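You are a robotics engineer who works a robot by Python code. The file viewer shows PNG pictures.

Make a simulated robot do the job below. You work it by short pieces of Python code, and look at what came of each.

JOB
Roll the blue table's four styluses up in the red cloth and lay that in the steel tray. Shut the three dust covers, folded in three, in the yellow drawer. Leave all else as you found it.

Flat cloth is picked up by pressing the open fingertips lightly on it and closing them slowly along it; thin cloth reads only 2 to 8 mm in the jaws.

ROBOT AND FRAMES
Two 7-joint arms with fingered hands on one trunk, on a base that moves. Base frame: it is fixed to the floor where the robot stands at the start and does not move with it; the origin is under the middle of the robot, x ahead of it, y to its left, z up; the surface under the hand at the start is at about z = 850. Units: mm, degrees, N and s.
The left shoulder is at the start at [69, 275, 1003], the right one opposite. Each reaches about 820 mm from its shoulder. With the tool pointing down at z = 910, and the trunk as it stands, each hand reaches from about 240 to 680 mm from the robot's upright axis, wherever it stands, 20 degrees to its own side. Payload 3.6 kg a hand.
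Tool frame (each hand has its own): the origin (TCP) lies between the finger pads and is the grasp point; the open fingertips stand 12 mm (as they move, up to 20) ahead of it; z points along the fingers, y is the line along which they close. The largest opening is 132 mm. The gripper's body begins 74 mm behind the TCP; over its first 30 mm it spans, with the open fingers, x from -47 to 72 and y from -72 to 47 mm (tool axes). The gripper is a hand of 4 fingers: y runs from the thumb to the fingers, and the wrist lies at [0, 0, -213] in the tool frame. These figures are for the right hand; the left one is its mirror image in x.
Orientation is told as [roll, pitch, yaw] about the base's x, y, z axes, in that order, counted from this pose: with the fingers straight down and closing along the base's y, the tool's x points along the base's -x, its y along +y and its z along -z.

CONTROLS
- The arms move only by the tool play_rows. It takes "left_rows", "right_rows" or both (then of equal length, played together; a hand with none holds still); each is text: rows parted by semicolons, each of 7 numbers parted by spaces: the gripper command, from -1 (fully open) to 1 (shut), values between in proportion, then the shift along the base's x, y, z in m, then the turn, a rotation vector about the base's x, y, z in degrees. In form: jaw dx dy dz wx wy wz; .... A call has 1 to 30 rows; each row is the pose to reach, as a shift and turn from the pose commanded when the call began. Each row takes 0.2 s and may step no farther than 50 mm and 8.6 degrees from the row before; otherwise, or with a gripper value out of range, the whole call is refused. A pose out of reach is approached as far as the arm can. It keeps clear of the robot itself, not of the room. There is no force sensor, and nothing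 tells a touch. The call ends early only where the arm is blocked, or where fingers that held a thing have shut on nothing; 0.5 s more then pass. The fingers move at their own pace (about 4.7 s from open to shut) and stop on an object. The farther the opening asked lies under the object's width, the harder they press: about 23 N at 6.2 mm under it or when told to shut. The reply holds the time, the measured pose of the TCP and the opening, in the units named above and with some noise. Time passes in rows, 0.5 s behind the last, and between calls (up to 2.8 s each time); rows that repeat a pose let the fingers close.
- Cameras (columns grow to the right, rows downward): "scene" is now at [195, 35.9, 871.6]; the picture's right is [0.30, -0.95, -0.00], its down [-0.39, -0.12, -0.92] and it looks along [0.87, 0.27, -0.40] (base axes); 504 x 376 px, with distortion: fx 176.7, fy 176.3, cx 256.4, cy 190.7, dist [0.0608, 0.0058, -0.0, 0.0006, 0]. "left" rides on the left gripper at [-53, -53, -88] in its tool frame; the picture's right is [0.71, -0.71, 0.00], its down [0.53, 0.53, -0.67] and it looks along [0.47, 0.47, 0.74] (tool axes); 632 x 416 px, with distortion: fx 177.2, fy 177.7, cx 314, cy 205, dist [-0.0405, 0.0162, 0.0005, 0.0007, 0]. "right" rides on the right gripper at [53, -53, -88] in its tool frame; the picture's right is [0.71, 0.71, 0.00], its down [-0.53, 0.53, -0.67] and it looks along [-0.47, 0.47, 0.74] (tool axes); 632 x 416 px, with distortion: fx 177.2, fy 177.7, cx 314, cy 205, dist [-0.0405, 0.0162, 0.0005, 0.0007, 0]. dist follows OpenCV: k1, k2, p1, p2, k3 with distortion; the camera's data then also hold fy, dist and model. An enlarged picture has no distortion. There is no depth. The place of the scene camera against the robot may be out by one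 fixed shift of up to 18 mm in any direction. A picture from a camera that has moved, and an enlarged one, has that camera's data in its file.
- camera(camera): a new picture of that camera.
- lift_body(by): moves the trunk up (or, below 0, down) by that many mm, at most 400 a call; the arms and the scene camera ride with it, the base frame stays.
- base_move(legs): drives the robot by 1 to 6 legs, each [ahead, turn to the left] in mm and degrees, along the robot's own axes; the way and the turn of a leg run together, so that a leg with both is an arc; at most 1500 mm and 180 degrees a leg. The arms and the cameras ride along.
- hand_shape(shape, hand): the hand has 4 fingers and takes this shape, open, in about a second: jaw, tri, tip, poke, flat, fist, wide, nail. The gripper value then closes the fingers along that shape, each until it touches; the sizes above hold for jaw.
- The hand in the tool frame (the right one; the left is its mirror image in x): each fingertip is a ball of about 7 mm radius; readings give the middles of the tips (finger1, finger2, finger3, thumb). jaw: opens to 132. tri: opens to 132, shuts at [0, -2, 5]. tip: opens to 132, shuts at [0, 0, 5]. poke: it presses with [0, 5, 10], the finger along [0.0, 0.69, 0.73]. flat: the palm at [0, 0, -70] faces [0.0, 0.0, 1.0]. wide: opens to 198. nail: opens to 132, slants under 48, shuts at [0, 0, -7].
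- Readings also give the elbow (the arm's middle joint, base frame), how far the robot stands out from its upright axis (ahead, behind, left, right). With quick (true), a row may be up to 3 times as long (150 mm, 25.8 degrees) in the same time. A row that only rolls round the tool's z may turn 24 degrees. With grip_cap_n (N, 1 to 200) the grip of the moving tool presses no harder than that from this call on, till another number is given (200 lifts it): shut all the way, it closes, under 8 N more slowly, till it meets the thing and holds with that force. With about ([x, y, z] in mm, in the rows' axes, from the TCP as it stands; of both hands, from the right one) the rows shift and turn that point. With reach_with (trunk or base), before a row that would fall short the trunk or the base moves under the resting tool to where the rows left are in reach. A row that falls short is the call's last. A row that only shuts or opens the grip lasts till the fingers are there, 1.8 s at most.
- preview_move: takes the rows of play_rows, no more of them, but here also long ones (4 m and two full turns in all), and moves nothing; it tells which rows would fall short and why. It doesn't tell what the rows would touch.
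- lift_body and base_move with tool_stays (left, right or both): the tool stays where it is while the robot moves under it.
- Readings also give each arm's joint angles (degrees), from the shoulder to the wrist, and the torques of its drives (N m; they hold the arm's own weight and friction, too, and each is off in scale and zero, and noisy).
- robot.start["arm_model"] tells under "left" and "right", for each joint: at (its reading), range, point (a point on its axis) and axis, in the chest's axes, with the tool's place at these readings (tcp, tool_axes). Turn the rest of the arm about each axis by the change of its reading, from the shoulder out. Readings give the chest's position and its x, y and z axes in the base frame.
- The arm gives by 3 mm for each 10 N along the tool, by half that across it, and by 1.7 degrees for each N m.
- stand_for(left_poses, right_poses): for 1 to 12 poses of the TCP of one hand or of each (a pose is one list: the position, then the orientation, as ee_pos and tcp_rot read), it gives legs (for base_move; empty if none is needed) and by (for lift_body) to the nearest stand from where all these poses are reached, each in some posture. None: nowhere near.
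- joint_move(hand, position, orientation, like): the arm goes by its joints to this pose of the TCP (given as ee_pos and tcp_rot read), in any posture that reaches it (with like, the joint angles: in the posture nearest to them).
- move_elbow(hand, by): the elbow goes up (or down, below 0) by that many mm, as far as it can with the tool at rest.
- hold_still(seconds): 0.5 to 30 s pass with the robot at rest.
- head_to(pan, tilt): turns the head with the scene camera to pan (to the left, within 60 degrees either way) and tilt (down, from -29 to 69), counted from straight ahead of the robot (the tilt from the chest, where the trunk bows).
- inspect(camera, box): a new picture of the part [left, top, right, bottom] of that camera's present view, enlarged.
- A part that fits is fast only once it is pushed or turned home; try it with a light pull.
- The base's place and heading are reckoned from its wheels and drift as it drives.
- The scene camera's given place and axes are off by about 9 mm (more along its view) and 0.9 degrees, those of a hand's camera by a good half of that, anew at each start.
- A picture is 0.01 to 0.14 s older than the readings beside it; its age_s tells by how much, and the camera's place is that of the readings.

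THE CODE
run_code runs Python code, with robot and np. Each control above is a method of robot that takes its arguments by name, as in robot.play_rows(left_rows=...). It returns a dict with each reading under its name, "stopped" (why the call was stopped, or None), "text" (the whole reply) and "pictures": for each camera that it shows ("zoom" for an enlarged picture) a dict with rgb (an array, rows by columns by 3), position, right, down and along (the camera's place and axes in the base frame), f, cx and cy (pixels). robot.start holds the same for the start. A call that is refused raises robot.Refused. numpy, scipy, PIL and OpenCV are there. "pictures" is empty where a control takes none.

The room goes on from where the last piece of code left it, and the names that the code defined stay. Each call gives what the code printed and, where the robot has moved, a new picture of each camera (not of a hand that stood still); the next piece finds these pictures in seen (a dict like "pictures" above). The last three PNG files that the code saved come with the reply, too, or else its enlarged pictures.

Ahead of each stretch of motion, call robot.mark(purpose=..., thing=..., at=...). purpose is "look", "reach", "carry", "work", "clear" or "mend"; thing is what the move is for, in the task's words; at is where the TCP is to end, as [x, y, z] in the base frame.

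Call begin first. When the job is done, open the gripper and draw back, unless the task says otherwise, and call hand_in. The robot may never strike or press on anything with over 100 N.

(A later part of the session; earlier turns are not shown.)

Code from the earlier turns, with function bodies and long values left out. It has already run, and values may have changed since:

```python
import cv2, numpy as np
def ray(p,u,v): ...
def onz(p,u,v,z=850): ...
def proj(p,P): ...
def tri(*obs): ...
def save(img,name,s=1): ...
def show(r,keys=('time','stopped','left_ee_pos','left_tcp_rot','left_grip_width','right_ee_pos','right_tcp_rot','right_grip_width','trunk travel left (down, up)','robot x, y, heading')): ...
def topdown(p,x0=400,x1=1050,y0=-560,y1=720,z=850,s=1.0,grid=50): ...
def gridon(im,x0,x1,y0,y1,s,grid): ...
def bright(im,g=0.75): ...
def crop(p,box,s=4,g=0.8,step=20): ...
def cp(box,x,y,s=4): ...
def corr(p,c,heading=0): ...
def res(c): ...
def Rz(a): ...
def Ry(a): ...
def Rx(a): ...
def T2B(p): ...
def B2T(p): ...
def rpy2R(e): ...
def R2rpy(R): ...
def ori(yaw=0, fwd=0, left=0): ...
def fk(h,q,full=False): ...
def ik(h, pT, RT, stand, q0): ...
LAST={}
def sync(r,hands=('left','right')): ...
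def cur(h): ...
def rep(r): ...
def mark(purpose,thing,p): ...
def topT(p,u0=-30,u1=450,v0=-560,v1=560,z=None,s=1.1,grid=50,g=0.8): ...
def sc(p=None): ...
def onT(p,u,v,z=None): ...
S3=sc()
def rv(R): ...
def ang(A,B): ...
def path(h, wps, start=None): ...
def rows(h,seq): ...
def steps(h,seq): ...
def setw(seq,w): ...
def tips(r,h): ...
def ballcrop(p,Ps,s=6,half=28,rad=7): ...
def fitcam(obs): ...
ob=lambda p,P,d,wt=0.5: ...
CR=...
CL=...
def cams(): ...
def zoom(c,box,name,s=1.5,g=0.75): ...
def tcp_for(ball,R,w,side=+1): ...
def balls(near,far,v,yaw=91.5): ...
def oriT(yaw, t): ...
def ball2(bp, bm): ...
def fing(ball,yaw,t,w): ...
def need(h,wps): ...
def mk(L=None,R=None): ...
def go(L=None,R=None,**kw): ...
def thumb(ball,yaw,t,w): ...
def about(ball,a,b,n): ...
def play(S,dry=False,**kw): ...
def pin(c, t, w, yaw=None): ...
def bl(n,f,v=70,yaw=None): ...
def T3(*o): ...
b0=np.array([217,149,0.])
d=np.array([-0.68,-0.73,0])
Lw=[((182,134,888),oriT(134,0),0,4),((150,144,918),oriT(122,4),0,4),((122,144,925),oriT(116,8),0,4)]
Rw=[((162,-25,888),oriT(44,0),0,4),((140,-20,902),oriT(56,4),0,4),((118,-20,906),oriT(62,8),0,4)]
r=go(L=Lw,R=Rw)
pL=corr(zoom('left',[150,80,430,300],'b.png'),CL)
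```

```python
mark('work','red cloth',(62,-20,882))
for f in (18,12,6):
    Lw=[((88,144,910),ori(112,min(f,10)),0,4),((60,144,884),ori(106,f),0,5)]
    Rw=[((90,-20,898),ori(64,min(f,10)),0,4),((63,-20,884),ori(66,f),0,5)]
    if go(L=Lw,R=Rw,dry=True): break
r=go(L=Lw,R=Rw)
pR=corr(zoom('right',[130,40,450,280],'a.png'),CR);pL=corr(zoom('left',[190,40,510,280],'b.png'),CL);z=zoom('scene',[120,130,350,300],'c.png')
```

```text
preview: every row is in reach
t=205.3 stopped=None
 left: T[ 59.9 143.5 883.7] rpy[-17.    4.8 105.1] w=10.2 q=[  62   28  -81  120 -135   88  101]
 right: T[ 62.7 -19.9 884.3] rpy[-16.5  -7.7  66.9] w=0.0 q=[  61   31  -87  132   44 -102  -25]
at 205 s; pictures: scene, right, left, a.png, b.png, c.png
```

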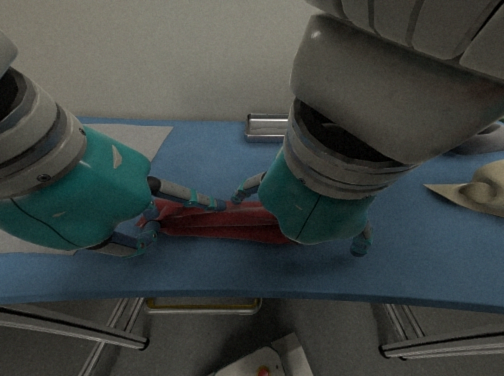

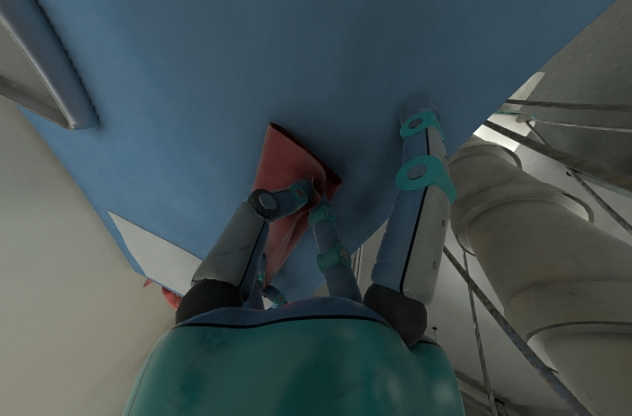

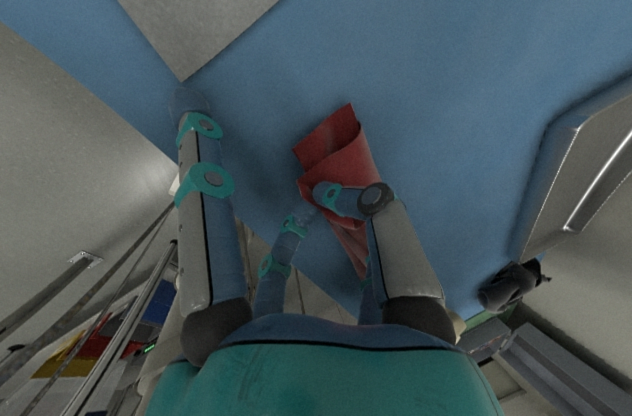

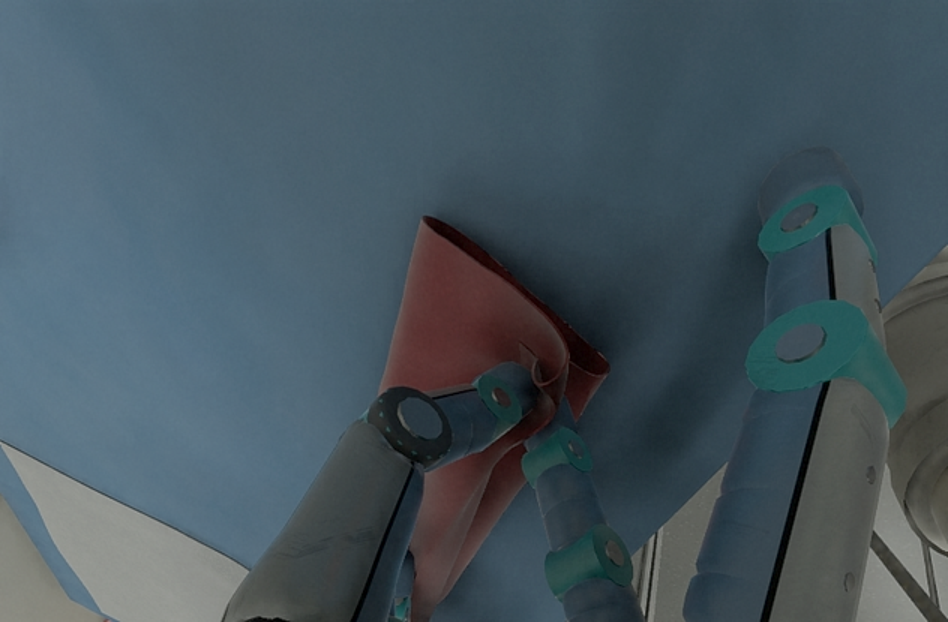

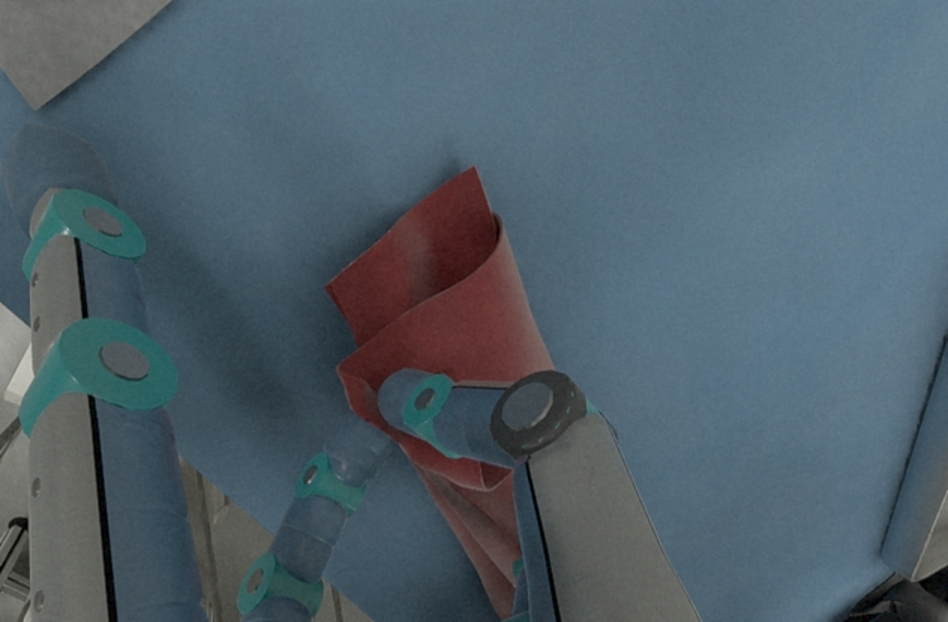

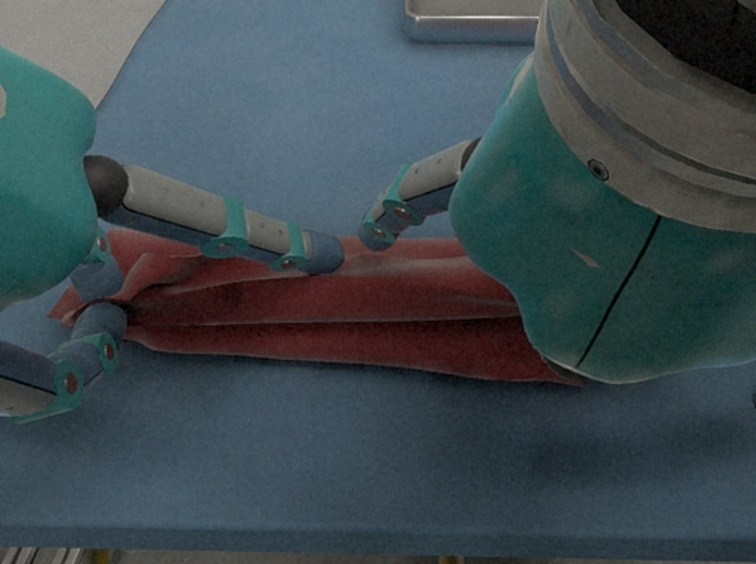

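```python
Lw=[((45,144,877),ori(106,18),0,4),((44,144,876),None,18,3),((38,160,905),ori(106,10),22,3),((80,290,950),ori(80,0),30,6)]
Rw=[((47,-20,877),ori(68,18),0,4),((46,-20,876),None,18,3),((42,-32,905),ori(70,10),24,3),((95,-60,935),ori(90,0),50,6)]
r=go(L=Lw,R=Rw)
pR=corr(zoom('right',[100,60,400,290],'a.png'),CR);z=zoom('scene',[120,160,330,300],'c.png',2,0.6);pL=corr(zoom('left',[380,80,632,280],'b.png'),CL)
```

```text
t=210.8 stopped=None
 left: T[ 79.7 289.8 948.7] rpy[ 0.1 -0.1 79.9] w=28.2 q=[  69   50  -71  113 -101   86   47]
 right: T[ 95.2 -60.1 935.5] rpy[-0.2 -0.4 89.8] w=48.6 q=[ 69  51 -79 133  74 -83 -65]
at 211 s; pictures: scene, right, left, a.png, c.png, b.png
```

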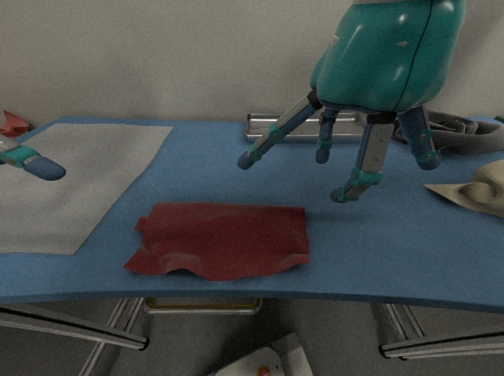

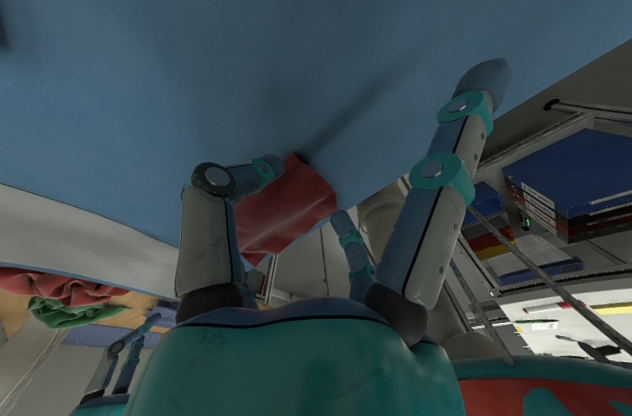

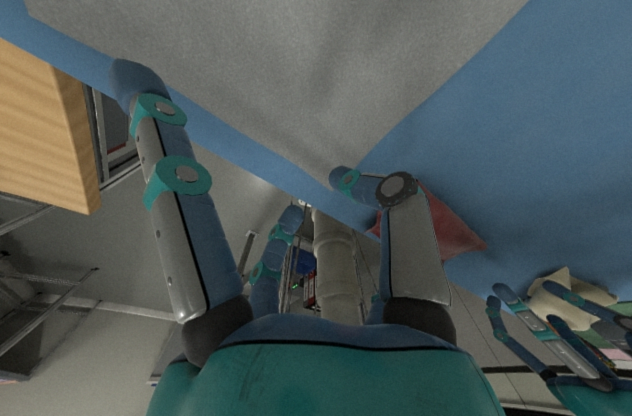

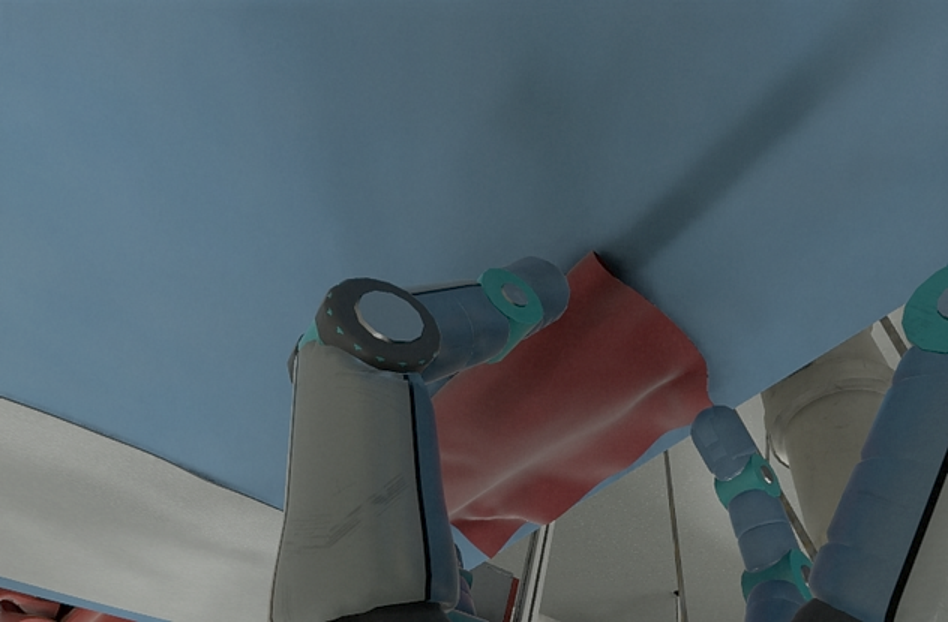

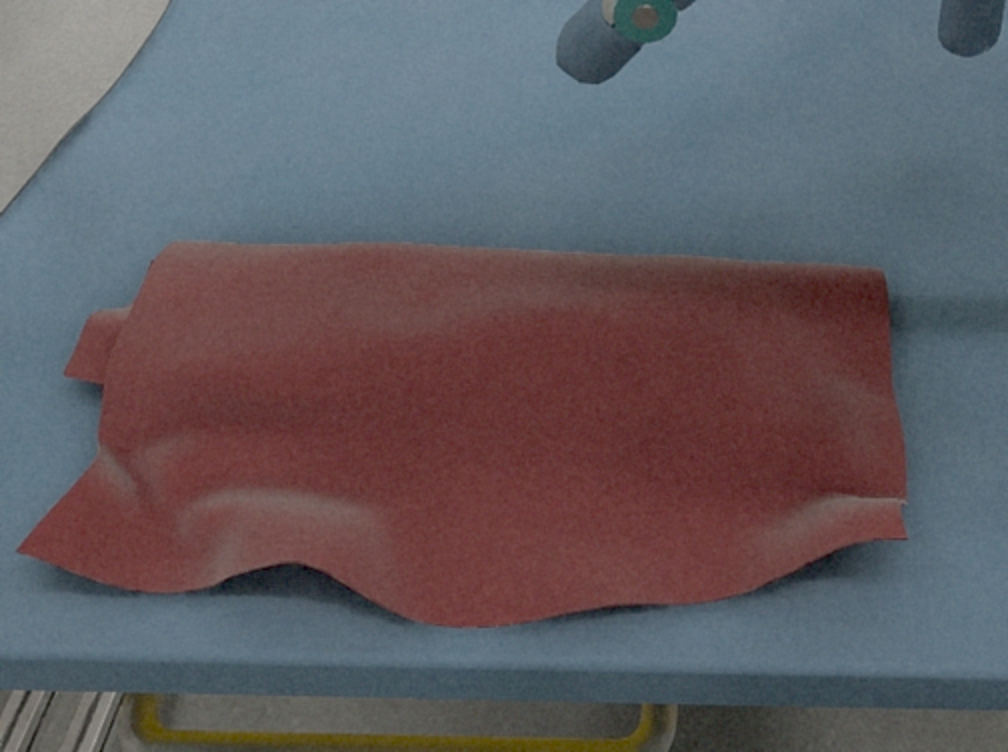

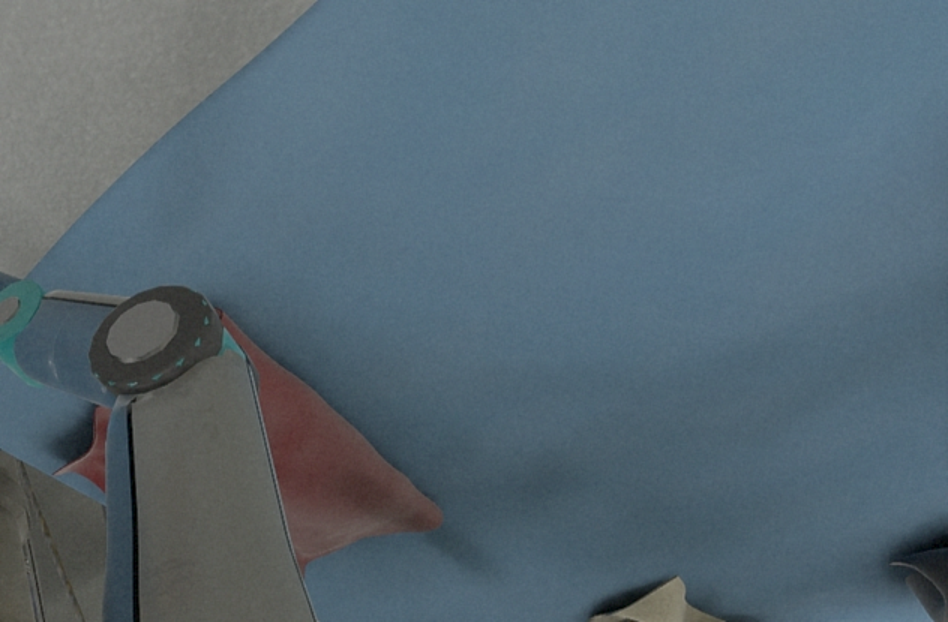

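```python
save(topT(z,-10,160,-70,200,z=856,s=3.5,grid=10,g=0.6),'a.png')
mark('reach','red cloth roll',(90,-25,900))
r=robot.base_move(legs=[[0,-22]],tool_stays='both');sync(r);rep(r);print(r['robot x, y, heading'],B2T([*r['robot x, y, heading'][:2],0]))
r=robot.head_to(pan=5,tilt=45);LAST.update(r)
z=zoom('scene',[90,110,400,330],'c.png',2,0.6);save(topT(z,-10,450,-260,220,z=853,s=2,grid=20,g=0.6),'b.png')
```

```text
t=215.2 stopped=None
 left: T[ 77.1 291.5 948.8] rpy[ 0.2  0.  80.2] w=28.2 q=[  56   76  -67  137 -102   80   66]
 right: T[ 95.2 -58.9 934.7] rpy[ 0.1  0.  90.1] w=48.6 q=[ 76  32 -80 113  78 -84 -86]
[253.1, 49.6, 4.1] [-241.1   12.8    0. ]
at 216 s; pictures: scene, a.png, c.png, b.png
```

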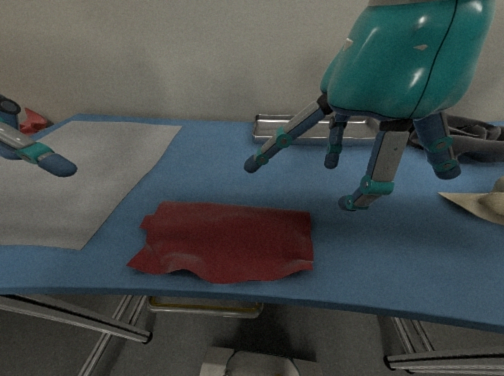

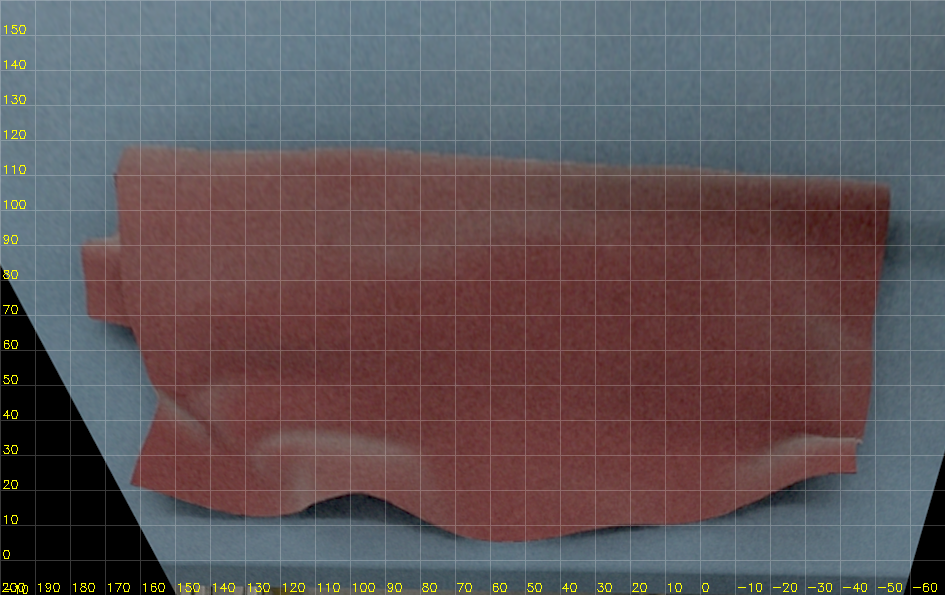

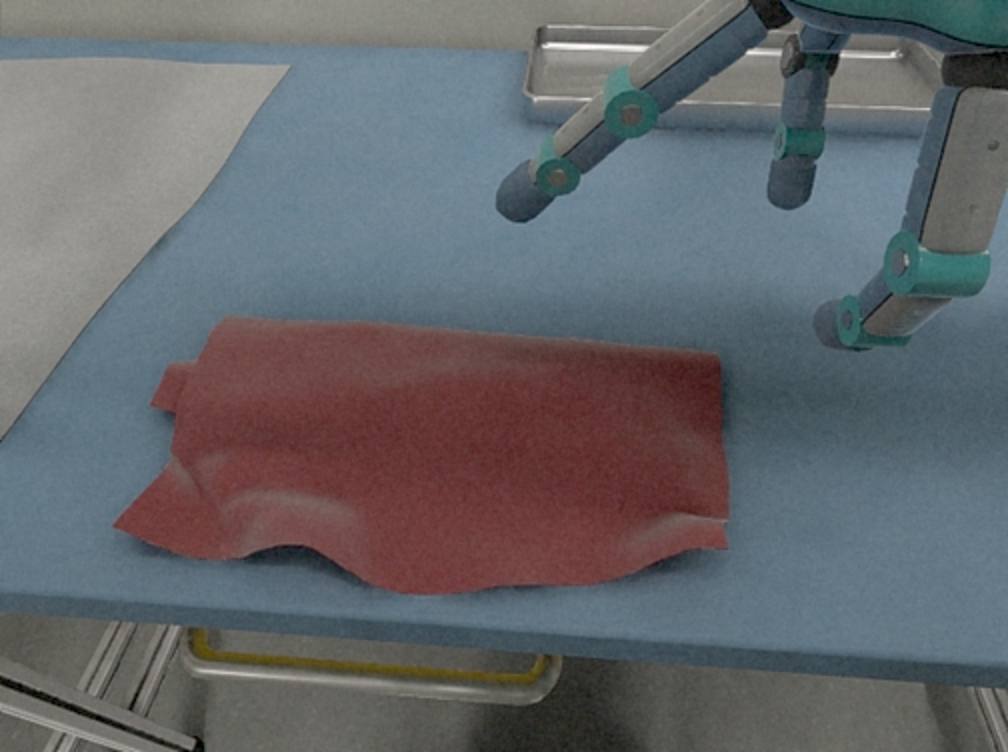

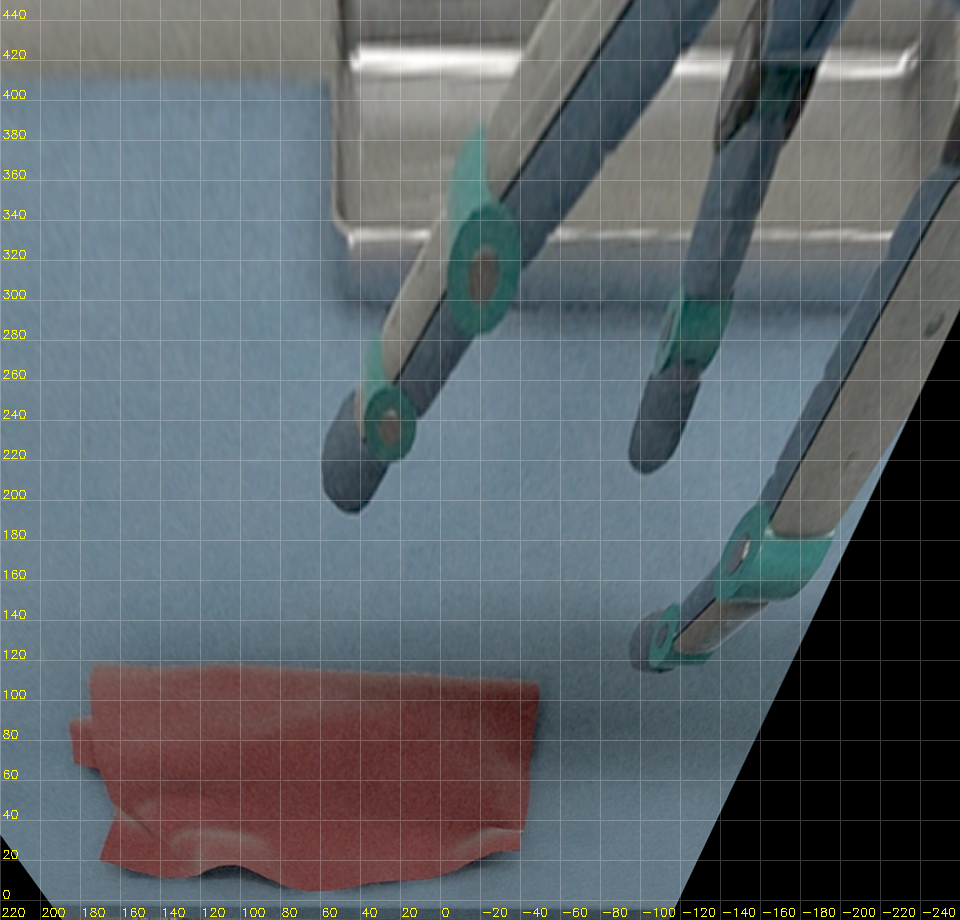

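```python
mark('reach','red cloth roll',(78,-22,863))
r=go(L=[((86,160,902),oriT(110,0),56,9)],R=[((78,-22,902),oriT(110,0),56,9)])
pR=corr(zoom('right',[150,60,450,290],'c.png'),CR);pL=corr(zoom('left',[170,60,470,290],'c.png'),CL)
save(topT(pR,0,150,-80,70,z=860,s=5,grid=10,g=0.6),'a.png');save(topT(pL,0,150,70,220,z=858,s=5,grid=10,g=0.6),'b.png')
```

```text
t=218.6 stopped=None
 left: T[ 86.1 159.7 902.2] rpy[  0.1  -0.3 109.8] w=54.1 q=[  58   46  -72  125 -112   90  111]
 right: T[ 78.1 -22.3 901.7] rpy[ -0.3   0.  109.9] w=53.4 q=[  76   24  -84  110   74  -81 -101]
at 219 s; pictures: scene, right, left, c.png, a.png, b.png
```

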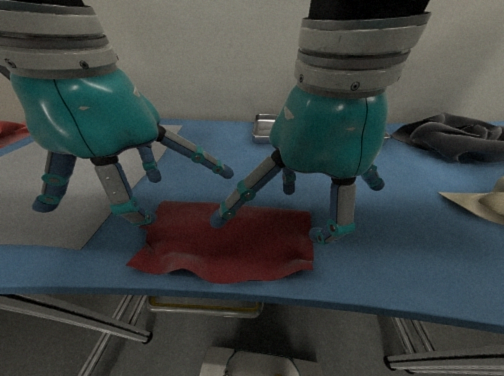

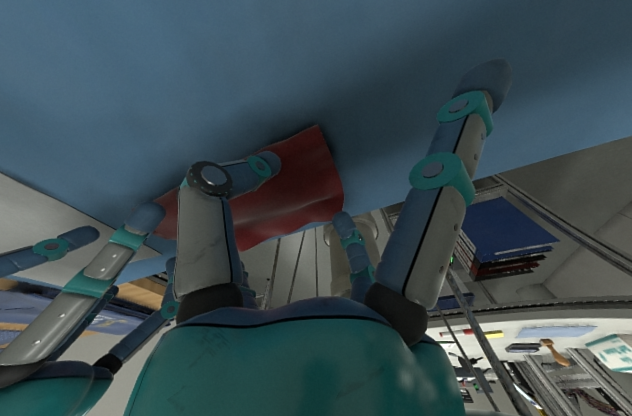

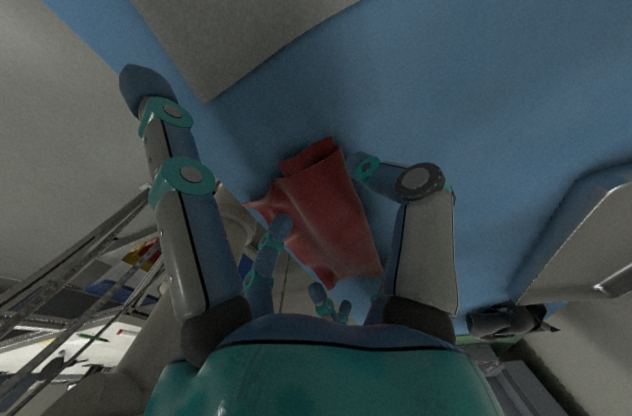

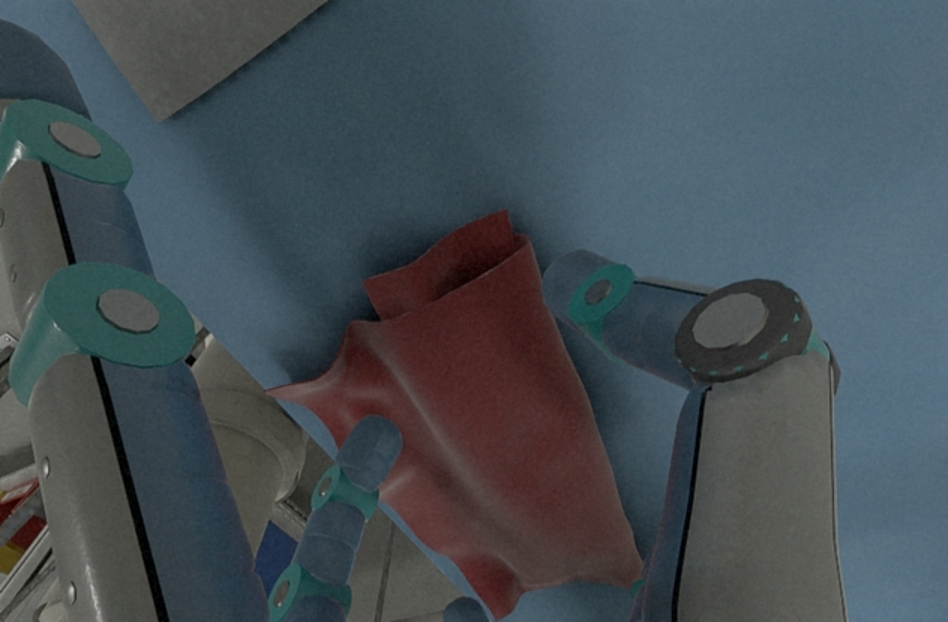

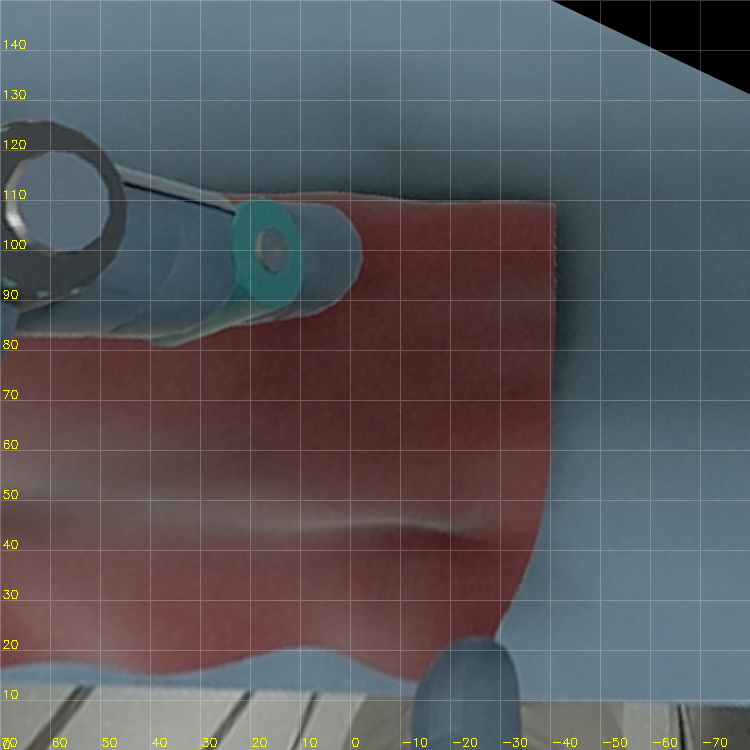

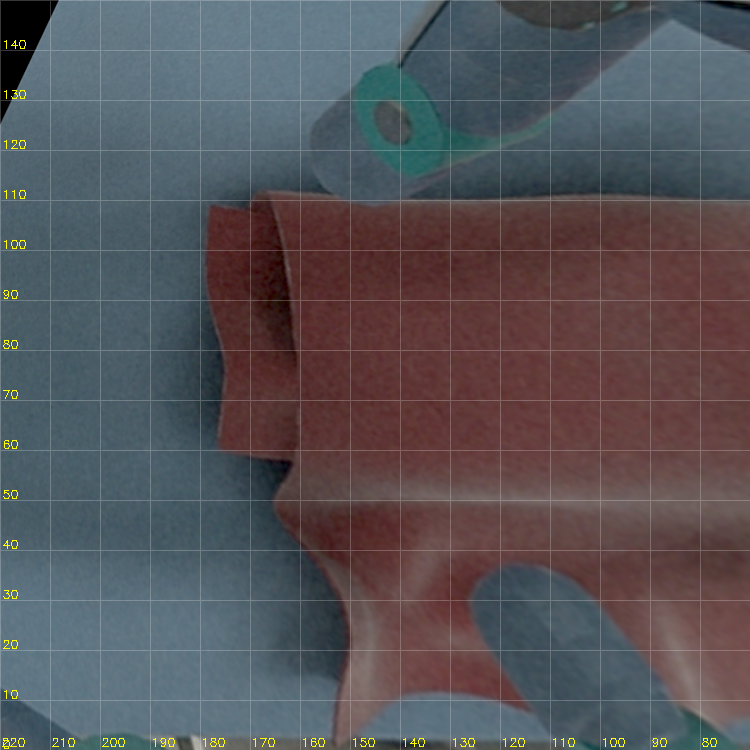

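```python
Lw=[(*pin((84,156.5,875),0,56,111),3),(*pin((84,156.5,857.6),0,56,111),3),(*pin((84,156.5,857.8),0,0,111),10)]
Rw=[(*pin((81,-20,876),0,56,111),3),(*pin((81,-20,859.2),0,56,111),3),(*pin((81,-20,859.4),0,0,111),10)]
r=go(L=Lw,R=Rw);print([B2T(t) for t in tips(r,'left')],[B2T(t) for t in tips(r,'right')])
pR=corr(zoom('right',[180,90,440,290],'a.png',g=0.6),CR);pL=corr(zoom('left',[190,90,450,290],'b.png',g=0.6),CL);z=zoom('scene',[110,160,350,310],'c.png',2,0.6)
```

```text
t=225.5 stopped=None
 left: T[ 84.1 156.1 863.7] rpy[  0.1   0.3 111.1] w=12.2 q=[  54   44  -74  122 -118   87  111]
 right: T[ 80.3 -19.4 864.8] rpy[ -0.1  -0.3 111.2] w=14.1 q=[  73   22  -88  105   70  -78 -104]
[array([ 57.8, 226.2, 859. ]), array([ 79.2, 154.4, 862.3]), array([112.1,  82.1, 862. ]), array([ 91.7, 158.6, 861.6])] [array([109.5, -95.9, 863.2]), array([ 75.4, -21.3, 864.7]), array([ 50. ,  61.8, 867. ]), array([ 86. , -17.6, 862.9])]
at 226 s; pictures: scene, right, left, a.png, b.png, c.png
```

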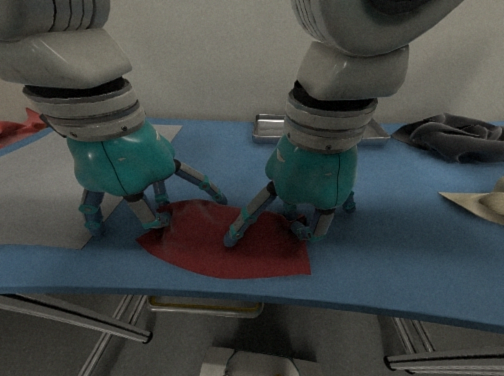

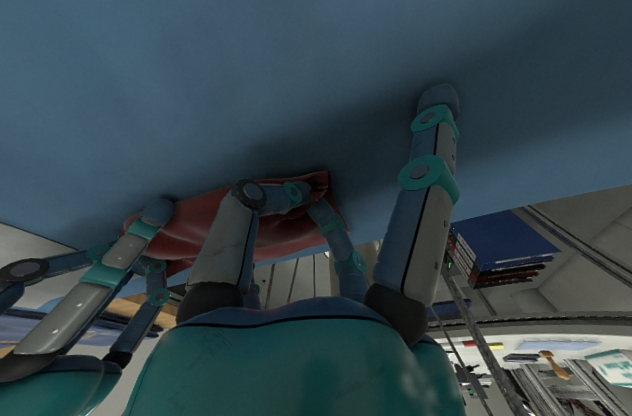

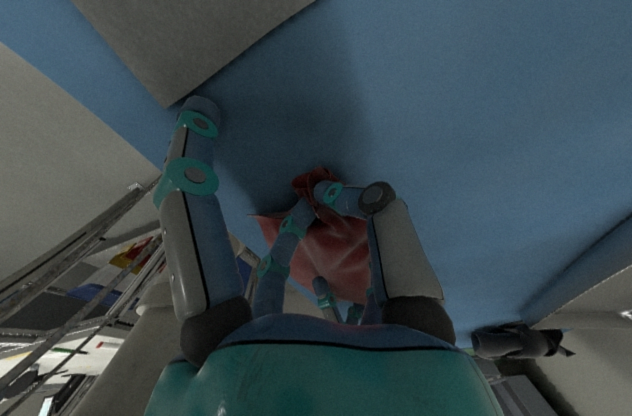

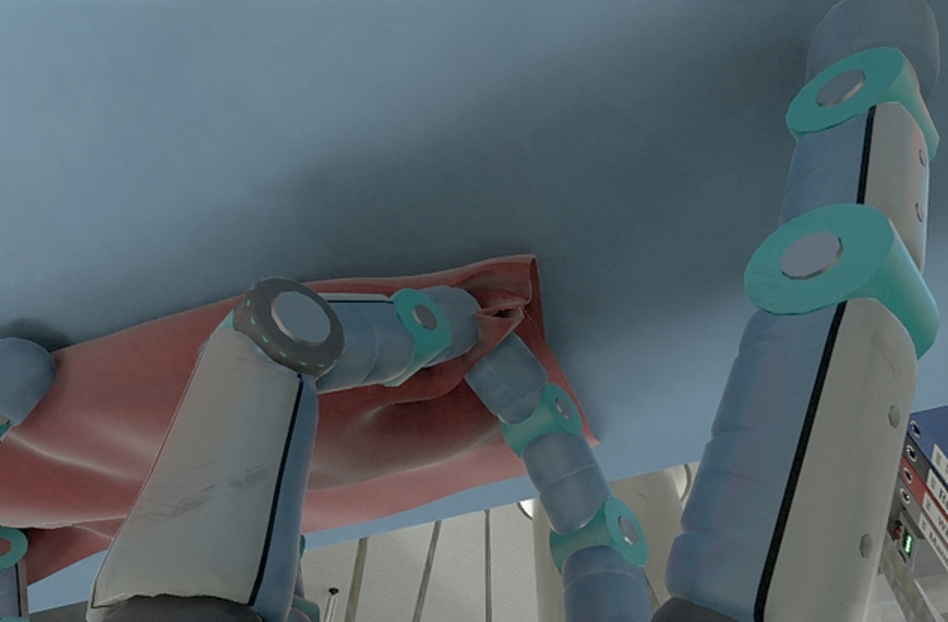

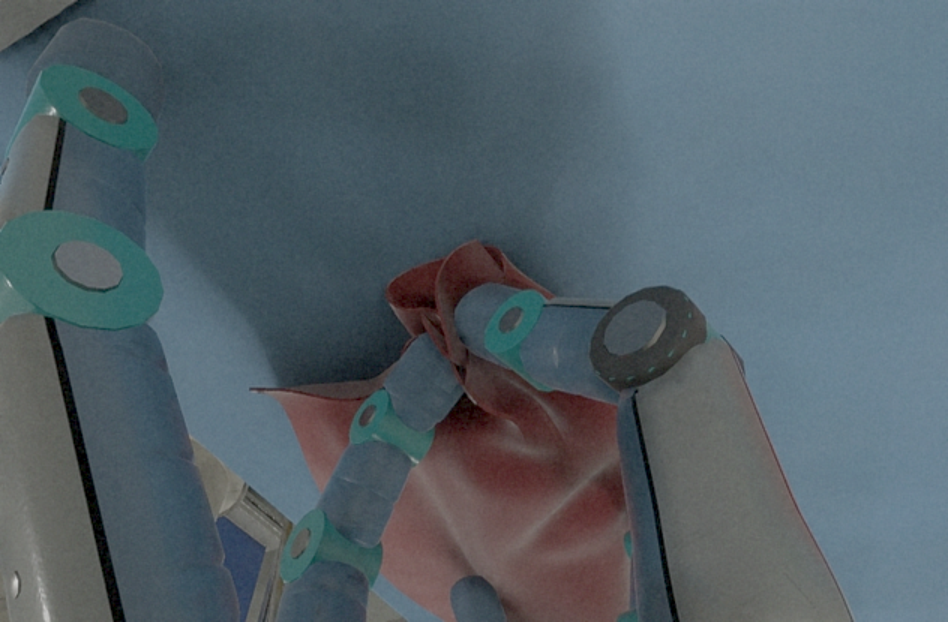

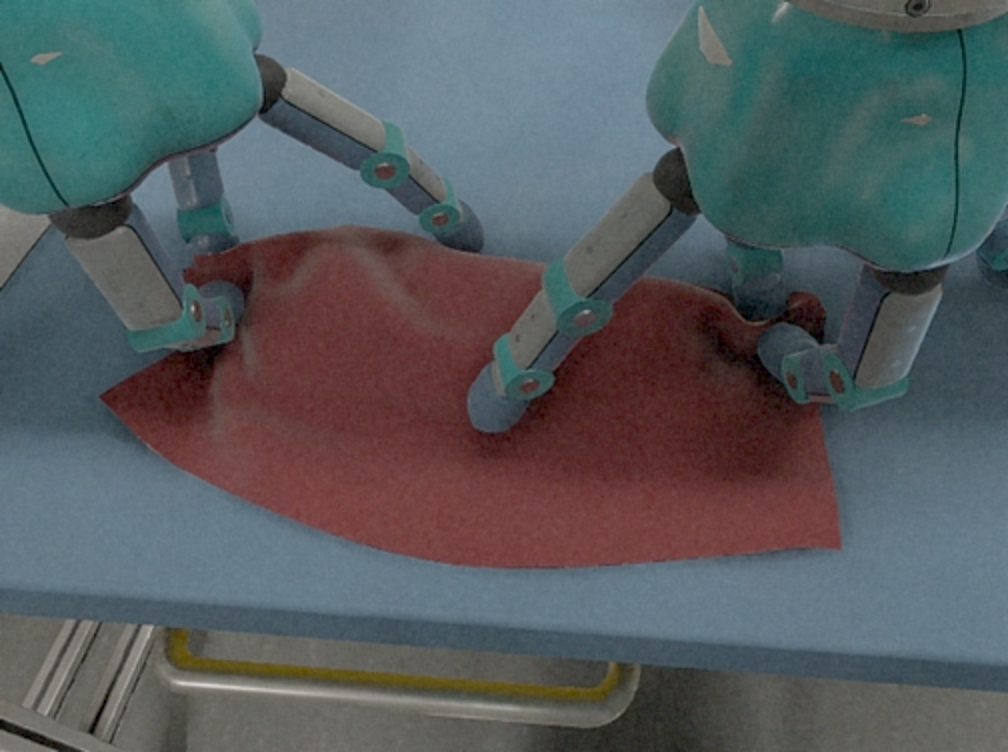

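```python
mark('carry','red cloth roll',(365,-175,872))
r=go(L=[((88,157,880),ori(111,2),0,4),((110,150,912),ori(109,8),0,5)],R=[((86,-22,881),ori(111,2),0,4),((110,-31,913),ori(109,8),0,5)])
pR=corr(zoom('right',[100,90,400,300],'a.png',g=0.6),CR);pL=corr(zoom('left',[230,90,530,300],'b.png',g=0.6),CL);z=zoom('scene',[110,130,370,300],'c.png',2,0.6)
```

```text
t=227.8 stopped=None
 left: T[109.9 150.1 912. ] rpy[ -7.4   2.6 108.6] w=11.8 q=[  59   45  -72  126 -119   91  112]
 right: T[109.5 -31.3 913.6] rpy[ -7.6   2.8 108.8] w=14.1 q=[ 78  26 -85 111  68 -82 -99]
at 228 s; pictures: scene, right, left, a.png, b.png, c.png
```

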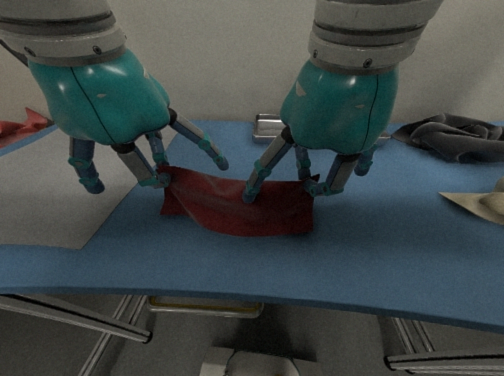

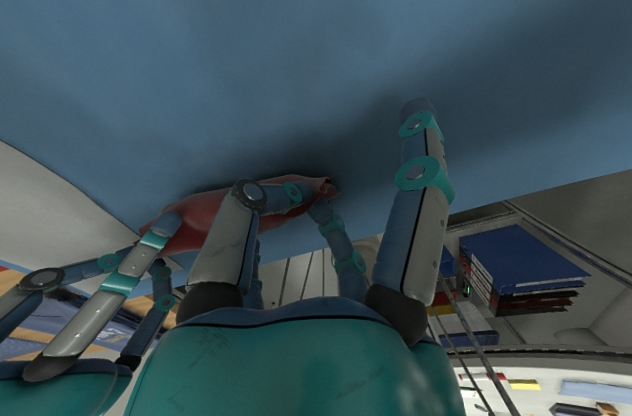

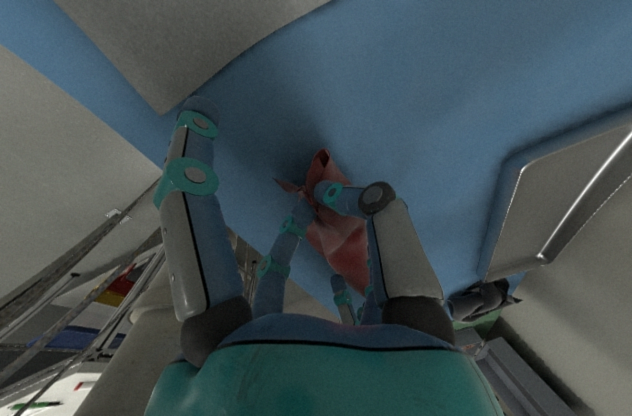

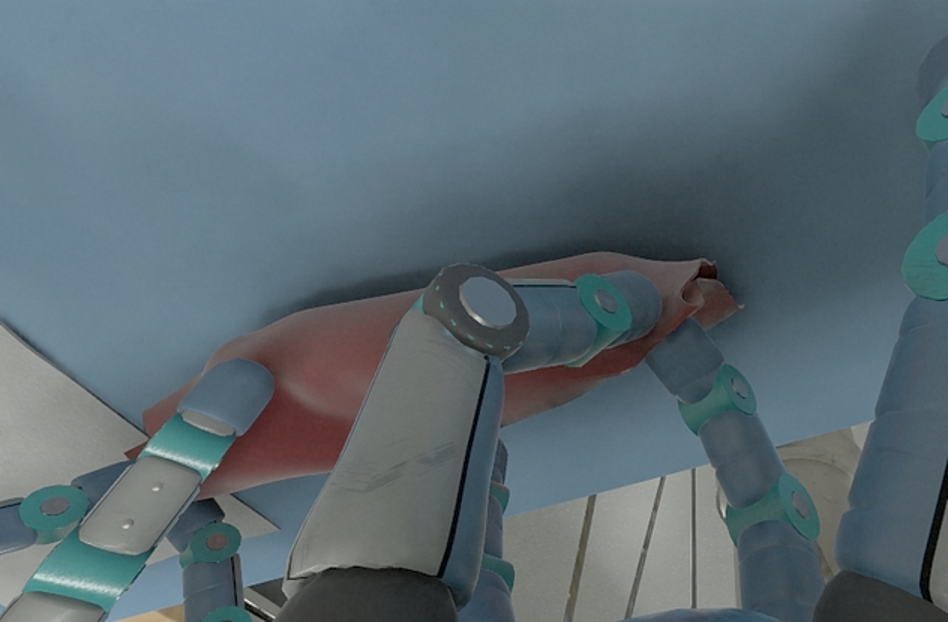

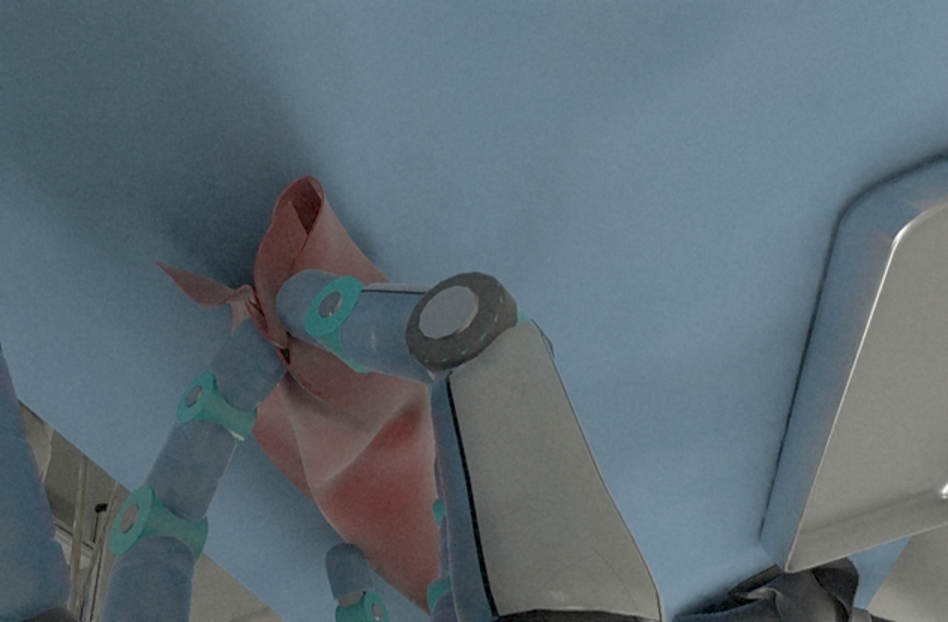

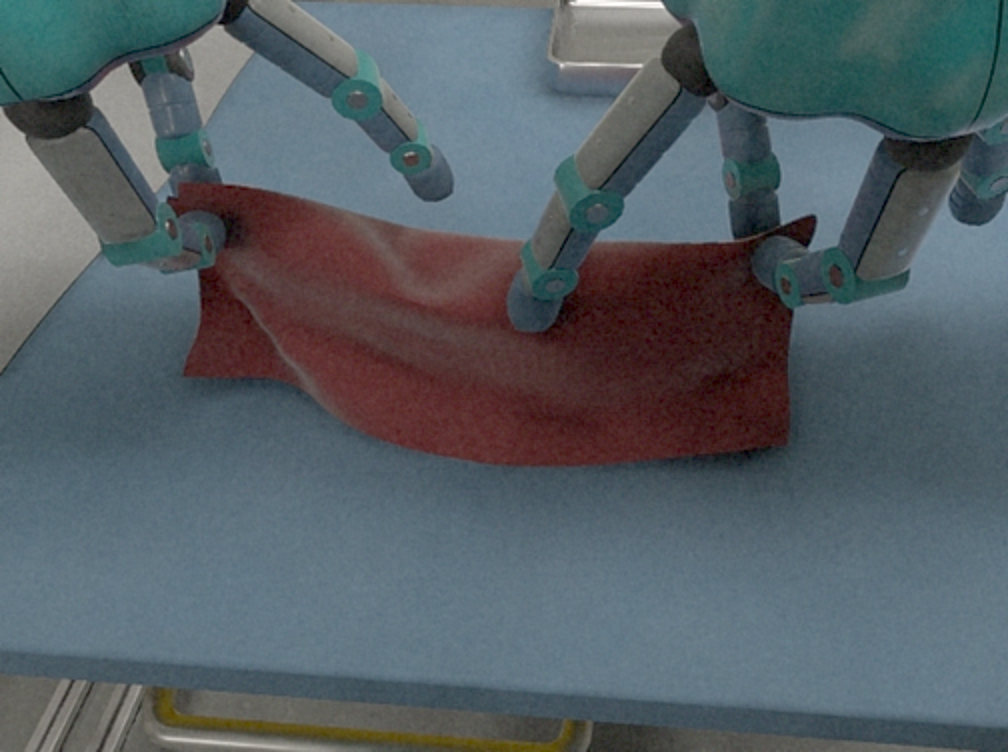

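```python
H=cams();s=sc()
for zz in (866,872): 
    print(zz,'NL',onT(pL,897/1.5,233/1.5,zz),'NR',onT(pL,790/1.5,568/1.5,zz),'scene NL',onT(z,549/2,57/2,zz))
print(B2T(tri((pL,897/1.5,233/1.5),(z,549/2,57/2))[0]))
print('S3 rim',[onT(S3,*q,871) for q in [(241,155.5),(367,157),(346,135),(245,135)]])
save(topT(H['left'],250,450,-280,120,z=870,s=2.6,grid=20),'a.png')
```

```text
866 NL [305.   39.1 866. ] NR [ 311.1 -254.7  866. ] scene NL [313.8  49.9 866. ]
872 NL [297.4  46.9 872. ] NR [ 303.3 -234.1  872. ] scene NL [302.1  48.9 872. ]
[296.   48.6 874.2]
S3 rim [array([303. ,  50.6, 871. ]), array([ 296.7, -230.9,  871. ]), array([ 410.4, -225.6,  871. ]), array([412.4,  48.1, 871. ])]
at 228 s; pictures: a.png
```

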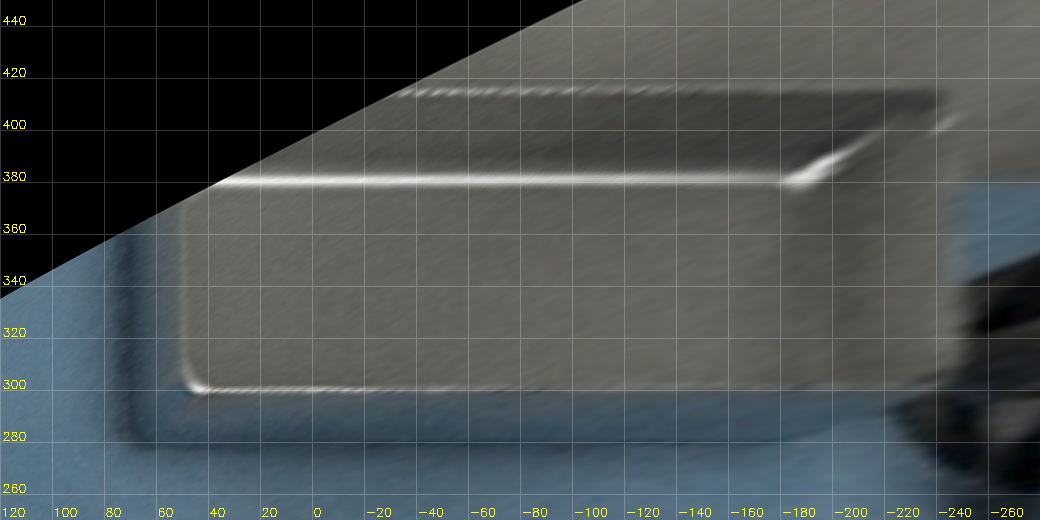

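```python
Lw=[((200,90,940),ori(108,18),0,5),((345,5,940),ori(107,30),0,7),((379,0,918),ori(107,32),0,4)]
Rw=[((200,-91,941),ori(108,18),0,5),((345,-176,941),ori(107,30),0,7),((380,-181,919),ori(107,32),0,4)]
L2=[((372,0,900),ori(107,33),0,3),((350,0,884),ori(107,35),0,4),((337,0,874),ori(107,36),0,3)]
R2=[((373,-181,901),ori(107,33),0,3),((351,-181,885),ori(107,35),0,4),((338,-181,875),ori(107,36),0,3)]
go(L=Lw+L2,R=Rw+R2,dry=True)
r=go(L=Lw,R=Rw)
z=zoom('scene',[220,70,420,200],'c.png',2,0.6);pL=corr(zoom('left',[190,60,530,300],'b.png',g=0.6),CL)
```

```text
preview: every row is in reach
t=231.9 stopped=None
 left: T[378.8   0.1 917.8] rpy[-30.7   9.2 104.6] w=11.8 q=[  76   11  -74   57 -134   68   88]
 right: T[ 379.6 -181.4  918.6] rpy[-30.8   9.  104.6] w=13.4 q=[  76   38  -85   78   56  -55 -131]
at 232 s; pictures: scene, right, left, c.png, b.png
```

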